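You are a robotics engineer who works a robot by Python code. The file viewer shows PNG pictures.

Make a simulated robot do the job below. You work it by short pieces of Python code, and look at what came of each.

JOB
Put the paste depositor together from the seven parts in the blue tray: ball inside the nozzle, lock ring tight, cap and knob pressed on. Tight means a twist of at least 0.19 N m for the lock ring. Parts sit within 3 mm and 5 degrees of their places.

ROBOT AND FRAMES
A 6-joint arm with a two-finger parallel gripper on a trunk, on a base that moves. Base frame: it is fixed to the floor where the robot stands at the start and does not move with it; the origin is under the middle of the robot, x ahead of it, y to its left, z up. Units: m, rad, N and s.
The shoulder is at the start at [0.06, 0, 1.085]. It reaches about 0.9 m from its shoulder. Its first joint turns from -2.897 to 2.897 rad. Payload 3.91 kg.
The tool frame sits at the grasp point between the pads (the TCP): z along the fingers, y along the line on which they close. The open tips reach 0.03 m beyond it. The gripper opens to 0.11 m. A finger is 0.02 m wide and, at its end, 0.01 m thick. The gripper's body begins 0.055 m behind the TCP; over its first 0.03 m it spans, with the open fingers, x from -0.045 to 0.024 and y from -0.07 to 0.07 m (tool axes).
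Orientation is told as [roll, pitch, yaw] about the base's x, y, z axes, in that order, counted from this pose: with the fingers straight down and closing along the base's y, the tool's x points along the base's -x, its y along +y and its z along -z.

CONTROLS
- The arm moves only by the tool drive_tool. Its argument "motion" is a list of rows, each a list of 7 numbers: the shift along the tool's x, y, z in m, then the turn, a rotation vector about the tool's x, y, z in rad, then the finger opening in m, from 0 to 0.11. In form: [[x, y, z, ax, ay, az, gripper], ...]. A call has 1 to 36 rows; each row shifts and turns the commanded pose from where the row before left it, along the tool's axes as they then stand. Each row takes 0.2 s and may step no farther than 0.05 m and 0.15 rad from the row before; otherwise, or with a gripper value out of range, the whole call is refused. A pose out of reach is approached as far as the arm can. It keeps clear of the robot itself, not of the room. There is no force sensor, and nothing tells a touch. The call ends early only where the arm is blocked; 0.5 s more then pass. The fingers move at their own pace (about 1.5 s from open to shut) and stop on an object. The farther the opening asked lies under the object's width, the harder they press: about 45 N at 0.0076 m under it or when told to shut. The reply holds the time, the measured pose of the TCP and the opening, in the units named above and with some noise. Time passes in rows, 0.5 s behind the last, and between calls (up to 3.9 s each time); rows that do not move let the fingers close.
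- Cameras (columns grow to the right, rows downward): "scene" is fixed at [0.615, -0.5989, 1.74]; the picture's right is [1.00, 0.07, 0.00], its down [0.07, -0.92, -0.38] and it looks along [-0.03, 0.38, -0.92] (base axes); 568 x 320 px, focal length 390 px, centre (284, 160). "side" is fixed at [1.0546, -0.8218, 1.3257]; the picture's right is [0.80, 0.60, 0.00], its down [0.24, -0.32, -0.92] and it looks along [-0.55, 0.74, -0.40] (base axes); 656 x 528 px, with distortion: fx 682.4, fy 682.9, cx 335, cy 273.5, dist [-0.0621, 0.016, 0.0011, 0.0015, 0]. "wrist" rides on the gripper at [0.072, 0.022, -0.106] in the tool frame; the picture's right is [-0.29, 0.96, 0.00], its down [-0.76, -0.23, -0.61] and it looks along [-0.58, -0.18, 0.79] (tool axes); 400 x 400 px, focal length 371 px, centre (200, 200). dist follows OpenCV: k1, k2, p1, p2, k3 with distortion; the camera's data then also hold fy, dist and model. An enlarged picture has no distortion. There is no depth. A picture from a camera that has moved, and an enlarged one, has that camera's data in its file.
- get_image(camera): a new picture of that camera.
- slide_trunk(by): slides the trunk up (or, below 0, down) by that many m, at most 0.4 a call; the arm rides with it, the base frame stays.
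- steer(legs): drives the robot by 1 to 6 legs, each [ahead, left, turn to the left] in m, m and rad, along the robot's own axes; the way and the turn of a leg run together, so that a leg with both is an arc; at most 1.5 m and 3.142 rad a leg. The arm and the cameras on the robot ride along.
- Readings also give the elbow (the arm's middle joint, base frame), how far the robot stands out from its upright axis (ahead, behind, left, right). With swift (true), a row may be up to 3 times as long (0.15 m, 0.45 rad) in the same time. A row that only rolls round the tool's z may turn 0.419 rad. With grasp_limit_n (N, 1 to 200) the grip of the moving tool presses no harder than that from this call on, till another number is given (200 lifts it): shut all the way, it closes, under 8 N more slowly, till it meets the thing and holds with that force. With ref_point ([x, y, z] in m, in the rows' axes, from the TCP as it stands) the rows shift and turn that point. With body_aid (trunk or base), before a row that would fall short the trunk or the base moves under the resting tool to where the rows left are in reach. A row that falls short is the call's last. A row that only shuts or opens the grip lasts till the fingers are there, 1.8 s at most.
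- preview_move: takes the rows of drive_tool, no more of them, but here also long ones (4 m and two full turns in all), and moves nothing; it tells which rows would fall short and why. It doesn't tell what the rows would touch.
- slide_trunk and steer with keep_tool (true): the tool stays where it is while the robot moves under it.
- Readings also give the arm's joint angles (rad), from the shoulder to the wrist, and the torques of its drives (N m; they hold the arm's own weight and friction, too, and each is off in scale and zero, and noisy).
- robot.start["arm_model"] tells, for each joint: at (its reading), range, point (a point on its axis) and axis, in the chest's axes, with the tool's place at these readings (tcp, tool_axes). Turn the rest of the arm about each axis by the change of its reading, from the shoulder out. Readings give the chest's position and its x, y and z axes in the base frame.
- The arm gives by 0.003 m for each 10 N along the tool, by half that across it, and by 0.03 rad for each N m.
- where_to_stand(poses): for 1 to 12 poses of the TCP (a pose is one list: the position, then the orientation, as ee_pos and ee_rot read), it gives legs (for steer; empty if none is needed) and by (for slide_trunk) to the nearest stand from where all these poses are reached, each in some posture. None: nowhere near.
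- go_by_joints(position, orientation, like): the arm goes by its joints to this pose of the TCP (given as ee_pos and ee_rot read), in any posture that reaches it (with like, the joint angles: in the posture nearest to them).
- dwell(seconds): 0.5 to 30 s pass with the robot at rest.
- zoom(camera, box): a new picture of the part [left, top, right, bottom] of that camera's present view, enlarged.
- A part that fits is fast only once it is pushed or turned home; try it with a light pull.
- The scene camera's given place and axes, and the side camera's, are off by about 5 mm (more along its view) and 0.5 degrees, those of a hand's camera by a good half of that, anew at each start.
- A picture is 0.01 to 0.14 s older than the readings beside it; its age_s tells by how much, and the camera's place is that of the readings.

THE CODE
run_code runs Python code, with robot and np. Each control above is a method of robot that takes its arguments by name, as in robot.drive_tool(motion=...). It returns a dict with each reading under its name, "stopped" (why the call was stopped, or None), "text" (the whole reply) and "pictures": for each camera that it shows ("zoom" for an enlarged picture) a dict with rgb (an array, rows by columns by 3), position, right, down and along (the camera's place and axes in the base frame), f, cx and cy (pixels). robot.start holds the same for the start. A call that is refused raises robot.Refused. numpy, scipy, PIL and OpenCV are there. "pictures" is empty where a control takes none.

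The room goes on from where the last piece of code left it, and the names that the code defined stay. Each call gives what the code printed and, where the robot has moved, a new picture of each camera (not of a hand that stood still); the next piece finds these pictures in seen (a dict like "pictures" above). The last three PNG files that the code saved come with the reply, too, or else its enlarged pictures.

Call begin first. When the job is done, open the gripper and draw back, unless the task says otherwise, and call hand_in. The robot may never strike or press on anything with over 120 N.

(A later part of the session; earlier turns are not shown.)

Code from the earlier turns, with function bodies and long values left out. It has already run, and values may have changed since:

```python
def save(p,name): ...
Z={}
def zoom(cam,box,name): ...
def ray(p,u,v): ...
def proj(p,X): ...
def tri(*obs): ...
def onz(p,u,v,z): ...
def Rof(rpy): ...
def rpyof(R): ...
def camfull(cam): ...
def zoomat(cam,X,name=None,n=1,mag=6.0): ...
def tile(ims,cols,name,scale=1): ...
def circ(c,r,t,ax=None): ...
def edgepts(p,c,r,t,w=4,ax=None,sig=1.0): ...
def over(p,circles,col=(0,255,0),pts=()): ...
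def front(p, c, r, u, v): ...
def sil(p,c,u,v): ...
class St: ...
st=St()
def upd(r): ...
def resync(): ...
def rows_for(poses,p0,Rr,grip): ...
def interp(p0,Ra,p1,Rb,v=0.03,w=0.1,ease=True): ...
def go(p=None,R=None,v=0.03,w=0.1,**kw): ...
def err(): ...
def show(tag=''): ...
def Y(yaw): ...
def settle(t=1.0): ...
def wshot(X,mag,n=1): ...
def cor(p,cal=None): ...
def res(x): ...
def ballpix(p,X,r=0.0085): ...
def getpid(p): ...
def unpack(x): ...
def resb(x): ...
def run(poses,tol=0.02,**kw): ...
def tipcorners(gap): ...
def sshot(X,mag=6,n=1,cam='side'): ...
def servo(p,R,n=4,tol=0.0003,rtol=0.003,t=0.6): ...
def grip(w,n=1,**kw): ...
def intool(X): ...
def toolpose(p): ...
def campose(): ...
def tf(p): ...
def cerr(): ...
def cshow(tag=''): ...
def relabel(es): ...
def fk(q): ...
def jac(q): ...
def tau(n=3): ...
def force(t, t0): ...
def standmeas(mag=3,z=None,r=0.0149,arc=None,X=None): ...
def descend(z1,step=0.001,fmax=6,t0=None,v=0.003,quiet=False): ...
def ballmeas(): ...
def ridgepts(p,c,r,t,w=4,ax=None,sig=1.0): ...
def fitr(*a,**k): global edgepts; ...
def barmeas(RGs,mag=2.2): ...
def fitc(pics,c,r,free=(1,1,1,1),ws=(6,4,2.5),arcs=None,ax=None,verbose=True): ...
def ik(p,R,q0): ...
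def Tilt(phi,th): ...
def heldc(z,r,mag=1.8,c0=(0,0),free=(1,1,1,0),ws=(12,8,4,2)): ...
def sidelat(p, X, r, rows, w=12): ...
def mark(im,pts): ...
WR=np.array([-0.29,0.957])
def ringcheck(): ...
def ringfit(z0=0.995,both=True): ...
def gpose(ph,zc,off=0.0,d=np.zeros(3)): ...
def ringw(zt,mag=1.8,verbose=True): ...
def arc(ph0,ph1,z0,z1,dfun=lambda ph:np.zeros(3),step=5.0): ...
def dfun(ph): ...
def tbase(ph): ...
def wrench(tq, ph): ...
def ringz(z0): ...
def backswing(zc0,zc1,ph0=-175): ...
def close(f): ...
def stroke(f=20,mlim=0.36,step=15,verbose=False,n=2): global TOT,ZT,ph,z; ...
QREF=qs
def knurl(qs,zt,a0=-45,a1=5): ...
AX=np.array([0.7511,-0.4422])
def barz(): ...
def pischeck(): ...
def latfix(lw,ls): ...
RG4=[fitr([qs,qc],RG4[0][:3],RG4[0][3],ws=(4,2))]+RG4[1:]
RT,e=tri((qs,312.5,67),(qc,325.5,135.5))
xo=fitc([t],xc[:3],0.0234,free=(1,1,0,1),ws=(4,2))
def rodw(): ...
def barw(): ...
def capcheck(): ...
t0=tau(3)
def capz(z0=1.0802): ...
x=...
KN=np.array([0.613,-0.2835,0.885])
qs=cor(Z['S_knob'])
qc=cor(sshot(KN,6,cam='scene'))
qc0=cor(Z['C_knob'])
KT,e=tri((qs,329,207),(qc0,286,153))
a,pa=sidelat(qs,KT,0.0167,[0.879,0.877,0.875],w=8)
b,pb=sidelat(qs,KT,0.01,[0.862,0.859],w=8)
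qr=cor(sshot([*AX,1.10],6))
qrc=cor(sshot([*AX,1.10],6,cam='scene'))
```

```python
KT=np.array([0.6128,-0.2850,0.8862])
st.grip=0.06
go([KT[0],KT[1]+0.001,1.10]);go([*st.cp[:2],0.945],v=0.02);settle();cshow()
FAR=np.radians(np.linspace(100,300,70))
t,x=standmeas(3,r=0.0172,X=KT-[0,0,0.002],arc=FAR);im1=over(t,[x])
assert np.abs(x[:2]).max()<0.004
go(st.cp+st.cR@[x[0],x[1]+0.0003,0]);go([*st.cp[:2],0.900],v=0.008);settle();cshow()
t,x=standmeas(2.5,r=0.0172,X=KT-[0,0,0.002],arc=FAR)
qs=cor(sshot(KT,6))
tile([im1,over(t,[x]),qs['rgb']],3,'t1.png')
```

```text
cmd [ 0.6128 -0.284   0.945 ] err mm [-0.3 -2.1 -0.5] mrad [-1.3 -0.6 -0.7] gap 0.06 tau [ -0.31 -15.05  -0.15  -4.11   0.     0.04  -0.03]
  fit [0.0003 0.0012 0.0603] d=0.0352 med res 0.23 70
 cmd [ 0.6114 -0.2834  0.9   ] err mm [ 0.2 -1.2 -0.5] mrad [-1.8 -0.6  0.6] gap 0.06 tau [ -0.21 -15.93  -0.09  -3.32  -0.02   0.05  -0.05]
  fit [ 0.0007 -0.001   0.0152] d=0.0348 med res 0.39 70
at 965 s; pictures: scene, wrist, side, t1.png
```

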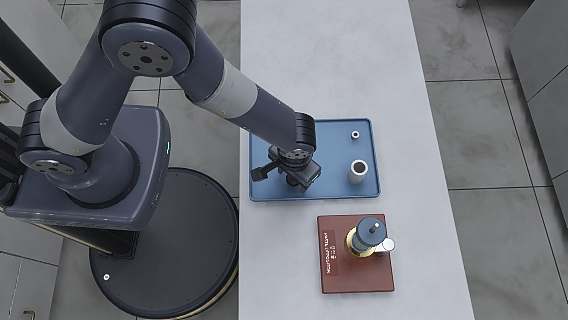

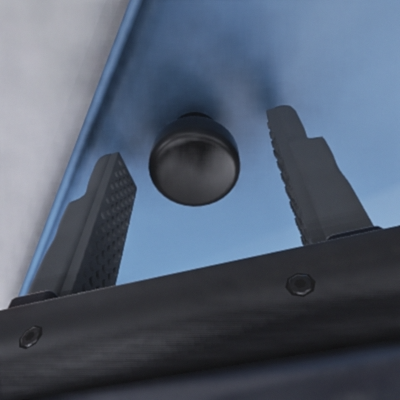

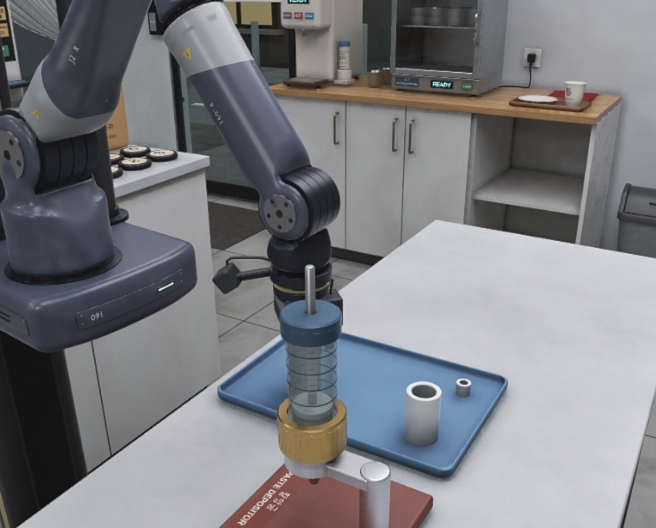

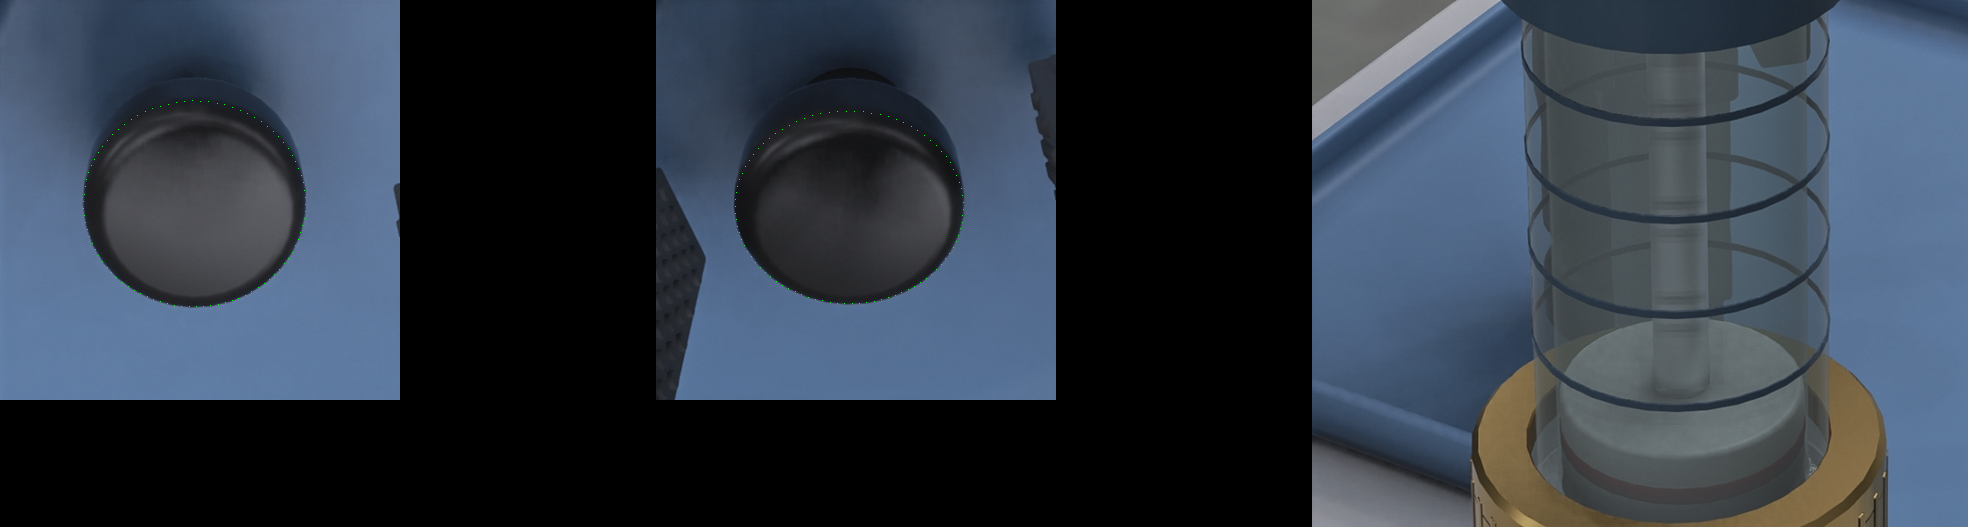

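```python
go(st.cp+st.cR@[0.0003,-0.0006,0]);grip(0.044);grip(0.0,1,grasp_limit_n=7);settle();grip(0.0,1,grasp_limit_n=40);settle(0.5);cshow('closed')
go(st.cp+[0,0,0.015],v=0.004);go([*st.cp[:2],1.215],v=0.025);go([0.7502,-0.440,1.215],v=0.02);settle();cshow()
def knobw():
    p,R=campose();t=tf(wshot(p+R@[0,0,0.025],2.5))
    xk=fitc([t],[0.0003,-0.0003,0.0155],0.0174,free=(1,1,0,1),ws=(10,6,3,2),arcs=[np.radians(np.linspace(130,250,50))])
    xk2=fitc([t],[0.0003,-0.0003,0.0275],0.0174,free=(1,1,0,1),ws=(10,6,3,2),arcs=[np.radians(np.linspace(-40,75,50))])
    return t,xk,xk2
def capw():
    q=wshot([0.7507,-0.442,1.0806],3);t=tf(q);p,R=toolpose(q)
    return t,fitc([t],R.T@(np.array([0.7507,-0.442,1.0806])-p),0.0234,free=(1,1,0,0),ws=(12,6,3,2),arcs=[np.radians(np.linspace(-80,115,80))])
t,xk,xk2=knobw();t2,xcap=capw()
q=wshot(RT,6);t3=tf(q);p,R=toolpose(q);c=R.T@(RT-p)
xr=fitc([t3],c+[0,0,0.0015],0.004,free=(1,1,0,0),ws=(14,8,4,2),arcs=[np.radians(np.linspace(90,300,60))])
print('lat knob',xk[:2]@WR*1e3,xk2[:2]@WR*1e3,'cap',xcap[:2]@WR*1e3,'rod',xr[:2]@WR*1e3)
tile([over(t,[xk,xk2]),over(t2,[xcap]),over(t3,[xr])],3,'t1.png')
```

```text
closed cmd [ 0.6117 -0.284   0.9   ] err mm [ 0.4 -2.1 -0.1] mrad [ 0.5  1.1 -0.5] gap 0.034 tau [ -0.12 -16.01  -0.12  -3.53   0.     0.05  -0.04]
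 cmd [ 0.7502 -0.44    1.215 ] err mm [ 0.3 -1.9 -0.9] mrad [ 1.4 -1.1 -0.5] gap 0.034 tau [ -0.23 -18.93  -0.25  -7.22  -0.02   0.03  -0.06]
  fit [-0.0004 -0.0003  0.0155] d=0.0344 med res 0.24 50
  fit [0.0034 0.0009 0.0275] d=0.0293 med res 1.00 22
  fit [-0.0003 -0.001   0.1335] d=0.0468 med res 0.22 80
  fit [ 0.0006 -0.0002  0.0958] d=0.0080 med res 0.68 40
lat knob -0.22285011494905074 -0.11520410510166224 cap -0.9073731501828732 rod -0.3155424010922941
at 979 s; pictures: scene, wrist, side, t1.png
```

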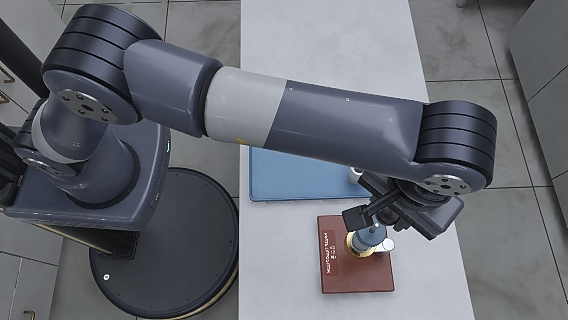

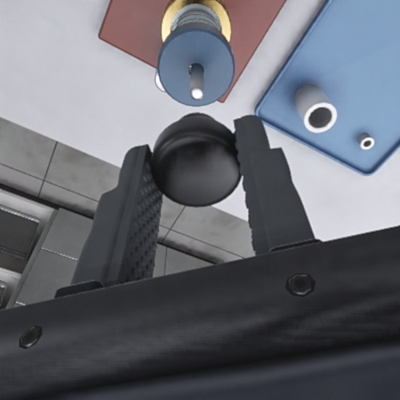

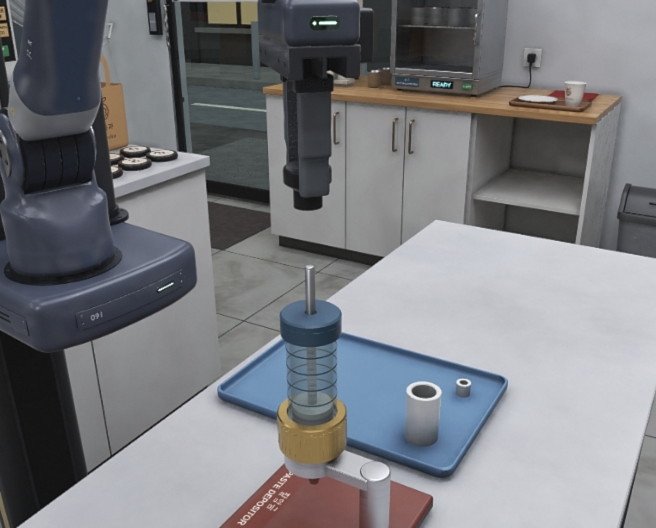

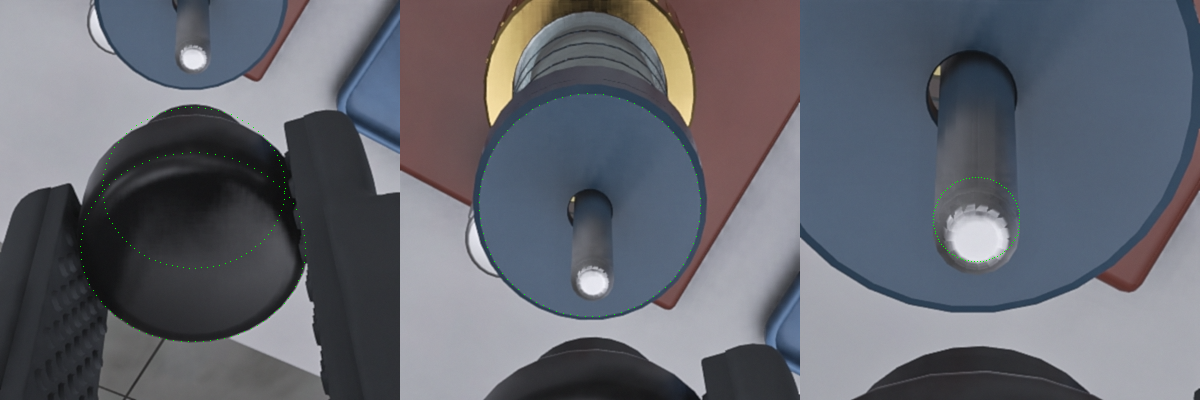

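```python
go([*st.cp[:2],1.1678],v=0.006);settle();cshow()
def knobcheck():
    p,R=campose();t2,xcap=capw();lw=-0.0002-(xcap[:2]@WR+0.0006)
    qs=cor(sshot([*AX,1.12],6))
    a,pa=sidelat(qs,RT,0.0107,p[2]-np.array([0.038,0.040,0.042]),w=16);b,pb=sidelat(qs,RT,0.004,[1.113,1.110,1.106],w=8)
    print('wrist lat %.2f'%(lw*1e3),'knob',a.round(2).tolist(),'rod',b.round(2).tolist())
    tile([over(t2,[xcap]),mark(qs['rgb'],pa+pb)],2,'t1.png')
    return lw,(np.median(a[:,0])-np.median(b[:,0]))*1e-3
lw,ls=knobcheck()
```

```text
cmd [ 0.7502 -0.44    1.1678] err mm [-0.6 -2.   1.9] mrad [ 3.2  0.8 -0.9] gap 0.034 tau [ -0.17 -19.04  -0.08  -7.09  -0.01   0.06  -0.05]
  fit [ 0.0013 -0.0014  0.0891] d=0.0468 med res 0.72 43
wrist lat 0.93 knob [[-1.14, 20.14], [-1.17, 19.95], [-0.18, 22.01]] rod [[0.0, 8.06], [0.02, 7.97], [-0.11, 7.84]]
at 982 s; pictures: scene, wrist, side, t1.png
```

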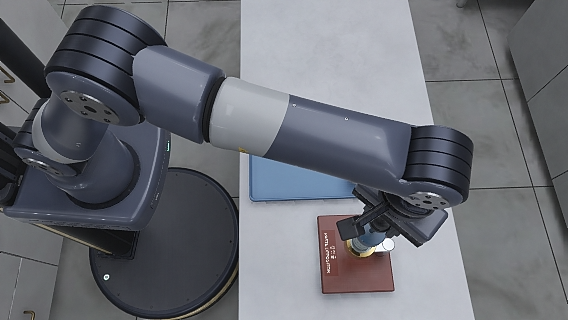

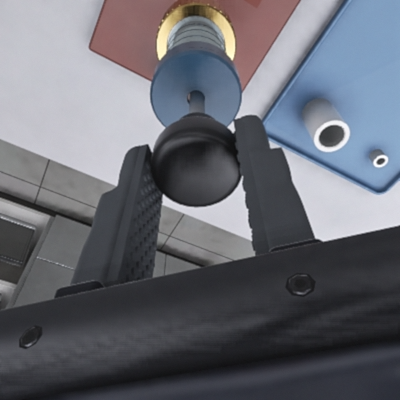

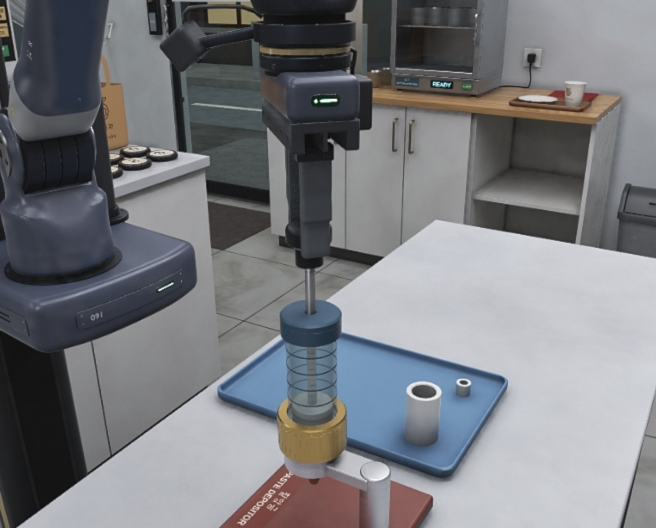

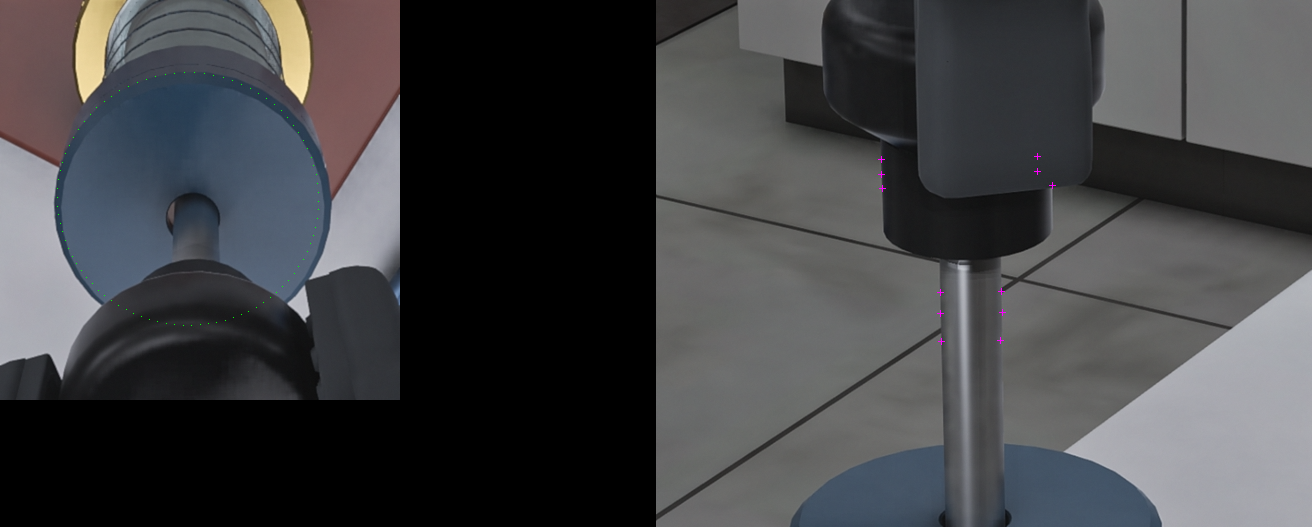

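```python
go(st.cp+latfix(-0.0001,-0.0003));t0=tau(3)
descend(1.140,0.0012,fmax=7,t0=t0)
qs=cor(sshot([*AX,1.11],6));save(qs,'t1.png')
```

```text
fix mm [0.1847 0.2495]
z cmd 1.1666 meas 1.1672 xy err [-0.3 -1.5] F [-0.7  0.2 -0.1] gap 0.034
z cmd 1.1654 meas 1.1648 xy err [-0.5 -2.5] F [ 0.1  0.  -0.2] gap 0.034
z cmd 1.1642 meas 1.1635 xy err [-0.3 -1. ] F [ 0.3 -0.  -0.3] gap 0.034
z cmd 1.1630 meas 1.1628 xy err [ 1.5 -1.5] F [-0.  -0.2 -0. ] gap 0.034
z cmd 1.1618 meas 1.1615 xy err [ 0.2 -2.8] F [ 0.4 -0.2 -0.2] gap 0.034
z cmd 1.1606 meas 1.1606 xy err [-0.3 -2.4] F [-0.6 -0.1  0.3] gap 0.034
z cmd 1.1594 meas 1.1603 xy err [ 0.4 -1.7] F [-0.1 -0.1 -0.1] gap 0.034
z cmd 1.1582 meas 1.1572 xy err [ 0.2 -2.1] F [ 0.4  0.2 -0.3] gap 0.034
z cmd 1.1570 meas 1.1574 xy err [-0.3 -3.2] F [-0.3 -0.  -0. ] gap 0.034
z cmd 1.1558 meas 1.1572 xy err [ 0.8 -1.5] F [-0.  0. -0.] gap 0.034
z cmd 1.1546 meas 1.1533 xy err [ 1.5 -0.5] F [-0.5  0.1 -0.3] gap 0.034
z cmd 1.1534 meas 1.1530 xy err [ 0.1 -2.4] F [-0.1 -0.   0.1] gap 0.034
z cmd 1.1522 meas 1.1520 xy err [ 0.3 -2.3] F [ 0.2 -0.3  0.2] gap 0.034
z cmd 1.1510 meas 1.1521 xy err [ 0.5 -2.5] F [-0.3 -0.3  4.4] gap 0.034
z cmd 1.1498 meas 1.1522 xy err [ 0.6 -2.5] F [ 0.3 -0.2  5.7] gap 0.034
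z cmd 1.1486 meas 1.1522 xy err [ 0.5 -2.5] F [-0.8 -0.1  7.8] gap 0.034
at 999 s; pictures: scene, wrist, side, t1.png
```

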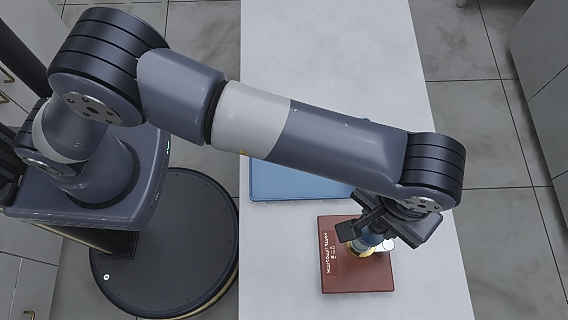

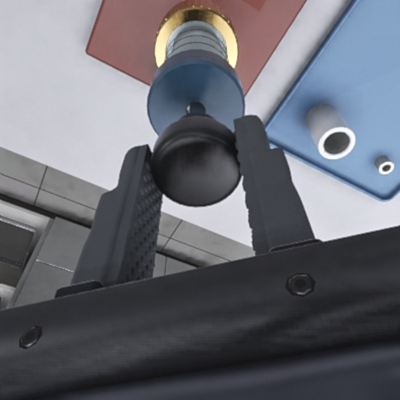

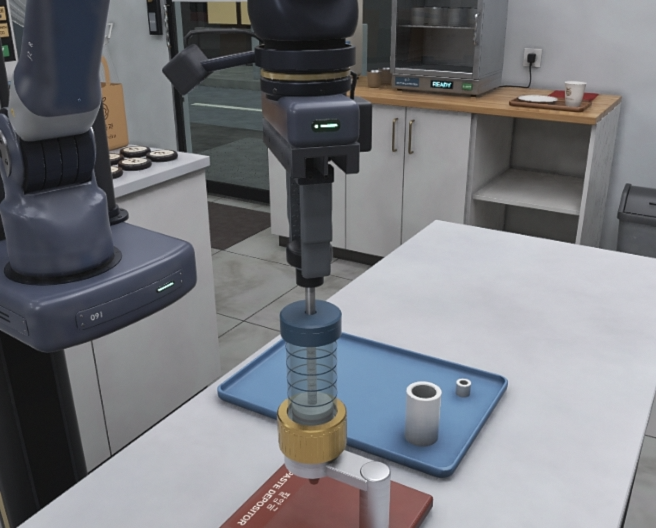

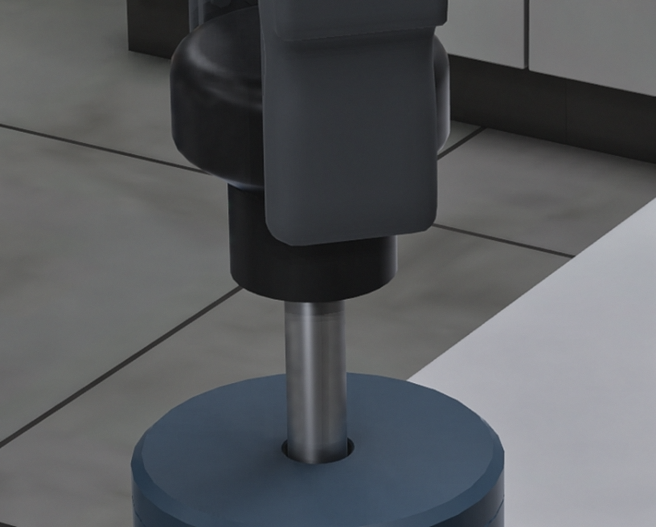

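```python
def knobz(z0=1.1075):
    qs=cor(sshot([*AX,1.11],6))
    return qs,fitc([qs],[RT[0],RT[1],z0],0.0108,free=(0,0,1,0),ws=(14,6,3,2),verbose=False,arcs=[np.radians(np.r_[np.linspace(-125,-80,20),np.linspace(-25,20,20)])])[2]
qs,kz=knobz();print(kz)
for k in range(7):
    go(st.cp-[0,0,0.0016]);f=force(tau(2),t0);qs,kz=knobz(kz);print('cmd %.4f knob bottom %.5f'%(st.cp[2],kz),f.round(1))
    if f[2]>27: break
go([*st.cp[:2],kz+0.0445],v=0.003);settle()
a1=sshot([*AX,1.0],6);b1,_=knobz(kz)
go(st.cp+[0,0,0.004],v=0.001);f=force(tau(2),t0);a2=sshot([*AX,1.0],6);b2,kz2=knobz(kz+0.003);print('pull',f.round(1),kz2)
tile([b1['rgb'],b2['rgb'],a1['rgb'],a2['rgb']],2,'t1.png')
```

```text
1.1061473336877696
cmd 1.1470 knob bottom 1.10617 [ 0.1 -0.1 11.4]
cmd 1.1454 knob bottom 1.10619 [-0.4 -0.2 13.3]
cmd 1.1438 knob bottom 1.10625 [ 0.  -0.2 16.8]
cmd 1.1422 knob bottom 1.10631 [-0.1 -0.1 20.5]
cmd 1.1406 knob bottom 1.10633 [-0.1  0.9 22.2]
cmd 1.1390 knob bottom 1.10642 [-0.3  0.1 26. ]
cmd 1.1374 knob bottom 1.10647 [-0.  -0.3 27.6]
pull [-0.  -0.1 -0.4] 1.1079505230871909
at 1014 s; pictures: scene, wrist, side, t1.png
```

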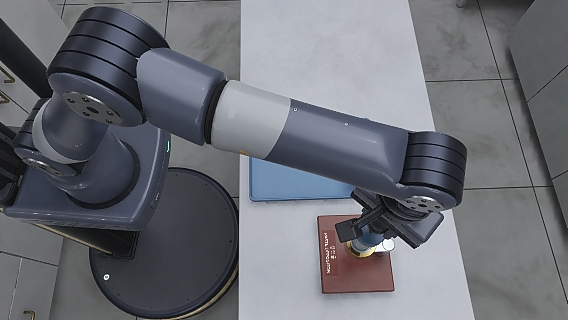

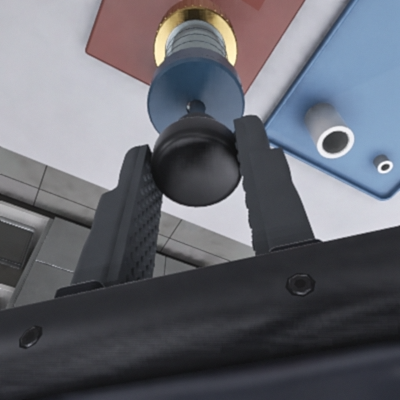

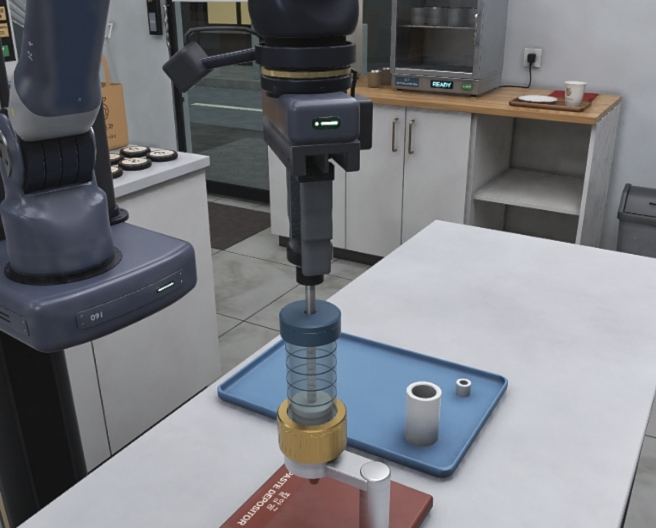

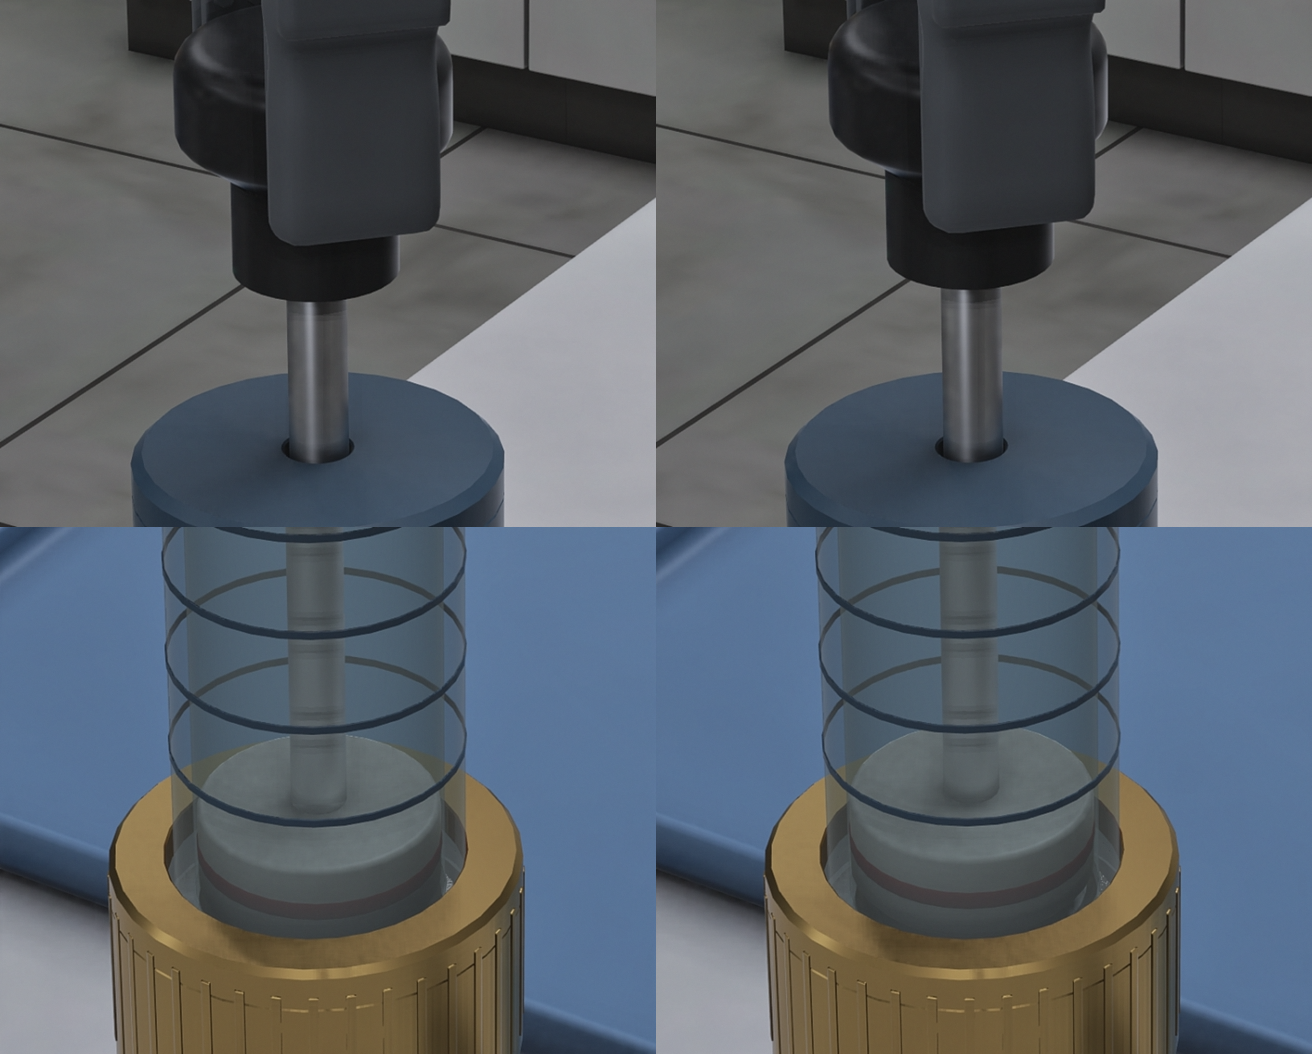

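```python
go([*st.cp[:2],1.147],v=0.002);print(force(tau(2),t0).round(1));go([*st.cp[:2],1.152],v=0.002);settle(0.5)
grip(0.041);grip(0.07);go([*st.cp[:2],1.23],v=0.012)
st.grip=0.11;go([0.58,-0.20,1.23],Y(0),v=0.025);settle(3)
q1=cor(sshot([*AX,1.09],4));q2=cor(sshot([*AX,0.98],6));qc=cor(sshot([*AX,1.04],5,cam='scene'));q3=cor(sshot([*AX,1.03],2.4))
print('ring');fitc([q2],[0.7507,-0.4425,0.9868],0.02865,free=(0,0,1,0),ws=(4,2));print('knurl',knurl(q2,0.9868),'before',knurl(QREF,0.9868))
print('cap',capz(1.0806)[1],'knob',knobz(1.1062)[1])
for g in RG4[2:]: fitr([q2,qc],g[:3],g[3],ws=(5,3,2))
for nm,r,zs in [('knob',0.0178,[1.127,1.129,1.131]),('cap',0.0248,[1.068,1.071,1.074])]: print(nm,sidelat(q1,[0.7507,-0.4425],r,zs,w=8)[0].round(2).tolist())
tile([q1['rgb'],q2['rgb'],q3['rgb'],qc['rgb']],2,'t1.png');print(st.r['text'])
```

```text
[-1.  -1.  10.7]
ring
  fit [ 0.7507 -0.4425  0.9868] d=0.0573 med res 0.25 105
knurl (np.float64(-4.028808484465049), np.float64(0.5210369167812614)) before (np.float64(-3.9697342493727223), np.float64(0.5381092954900392))
cap [ 0.7507 -0.442   1.0806  0.0234] knob 1.106207045470782
  fit [ 0.7505 -0.442   1.0196] d=0.0417 med res 0.27 120
  fit [ 0.7504 -0.4419  1.0048] d=0.0420 med res 0.30 164
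knob [[-0.02, 35.91], [0.0, 35.86], [0.02, 35.82]]
cap [[0.13, 49.59], [0.18, 49.49], [0.13, 49.59]]
t: 1028.8
ee_pos: [0.5797, -0.2026, 1.2288]
ee_rot: [-0.001, 0.0, 0.003]
finger_gap: 0.1098
joint angles: [-0.319, 0.265, 0.0, 1.361, -0.002, 1.517, 0.318]
joint torques: [-0.09, -10.53, -0.09, -7.11, 0.01, 0.03, -0.05]
elbow: [0.2592, -0.3087, 1.4836]
trunk travel left (down, up): [-0.565, 0.025]
robot x, y, heading: [0.1385, -0.3272, -0.001]
stands out: [0.489, 0.296, 0.296, 0.296]
chest position: [0.1389, -0.3269, 1.1237]
chest axes: [[1.0, -0.0016, -0.0004], [0.0016, 1.0, -0.0007], [0.0004, 0.0007, 1.0]]
at 1029 s; pictures: scene, wrist, side, t1.png
```

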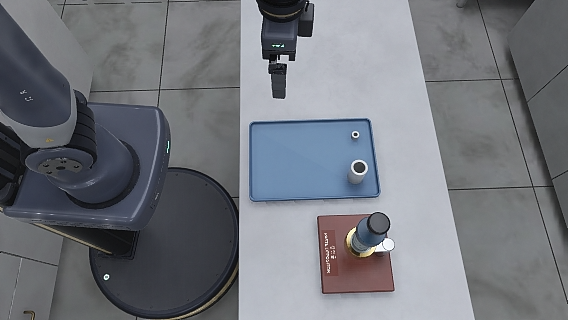

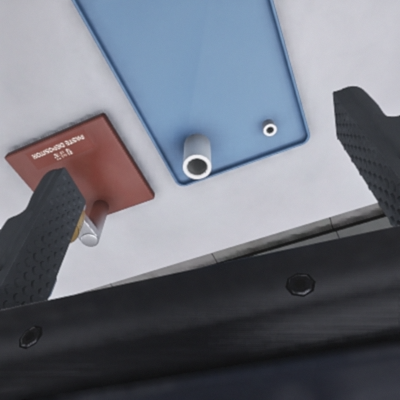

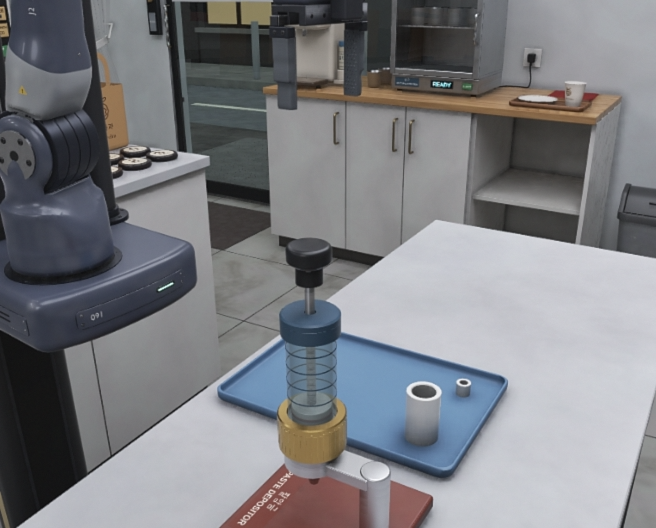

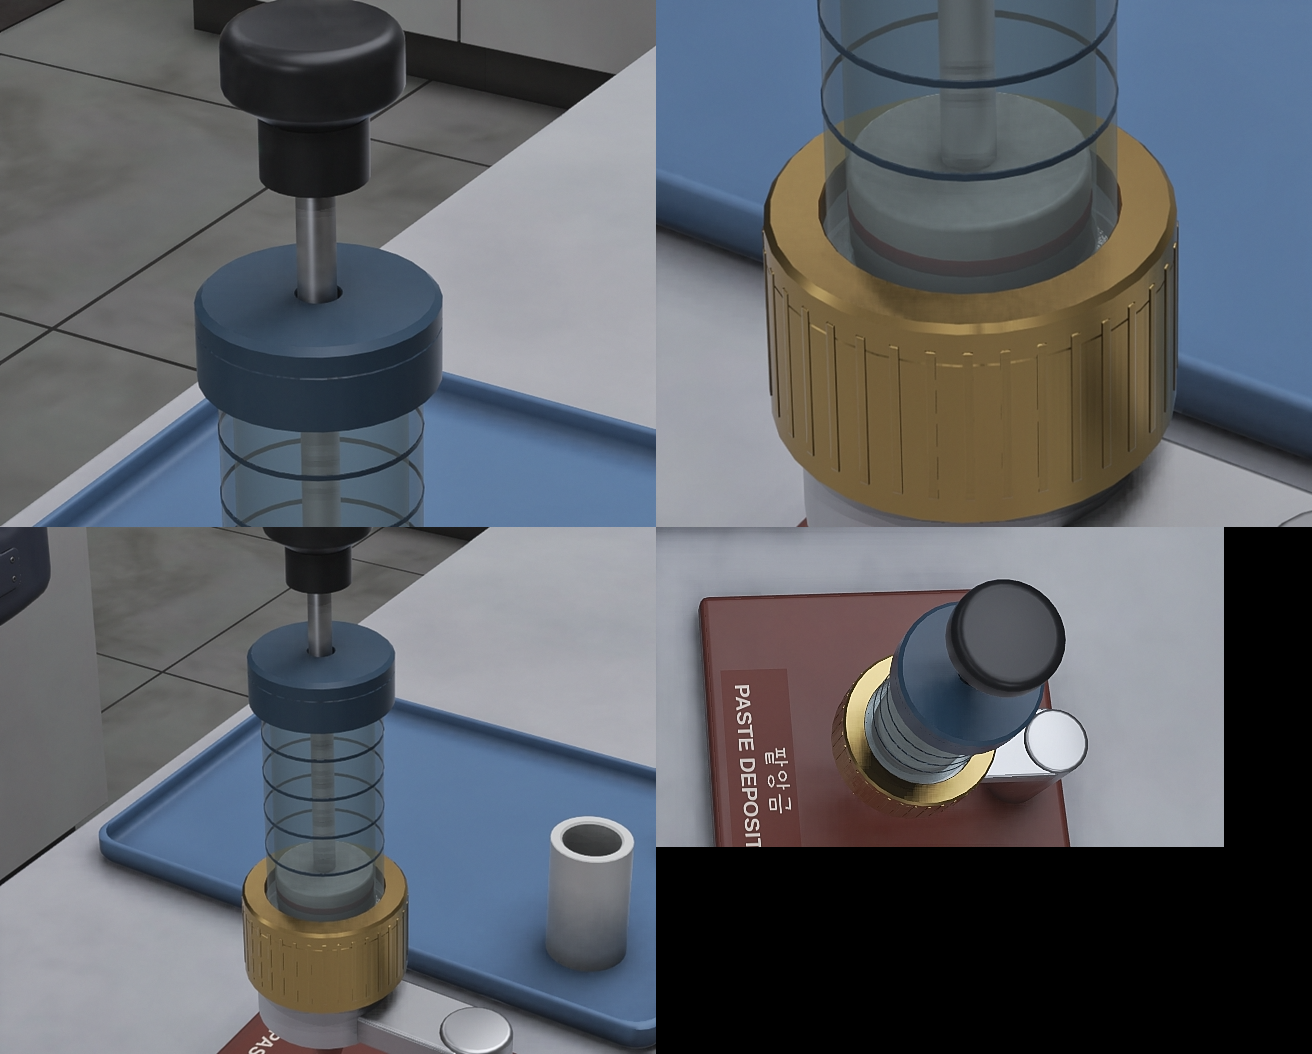

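Request:
hand_in()

```text
Handed in.
```

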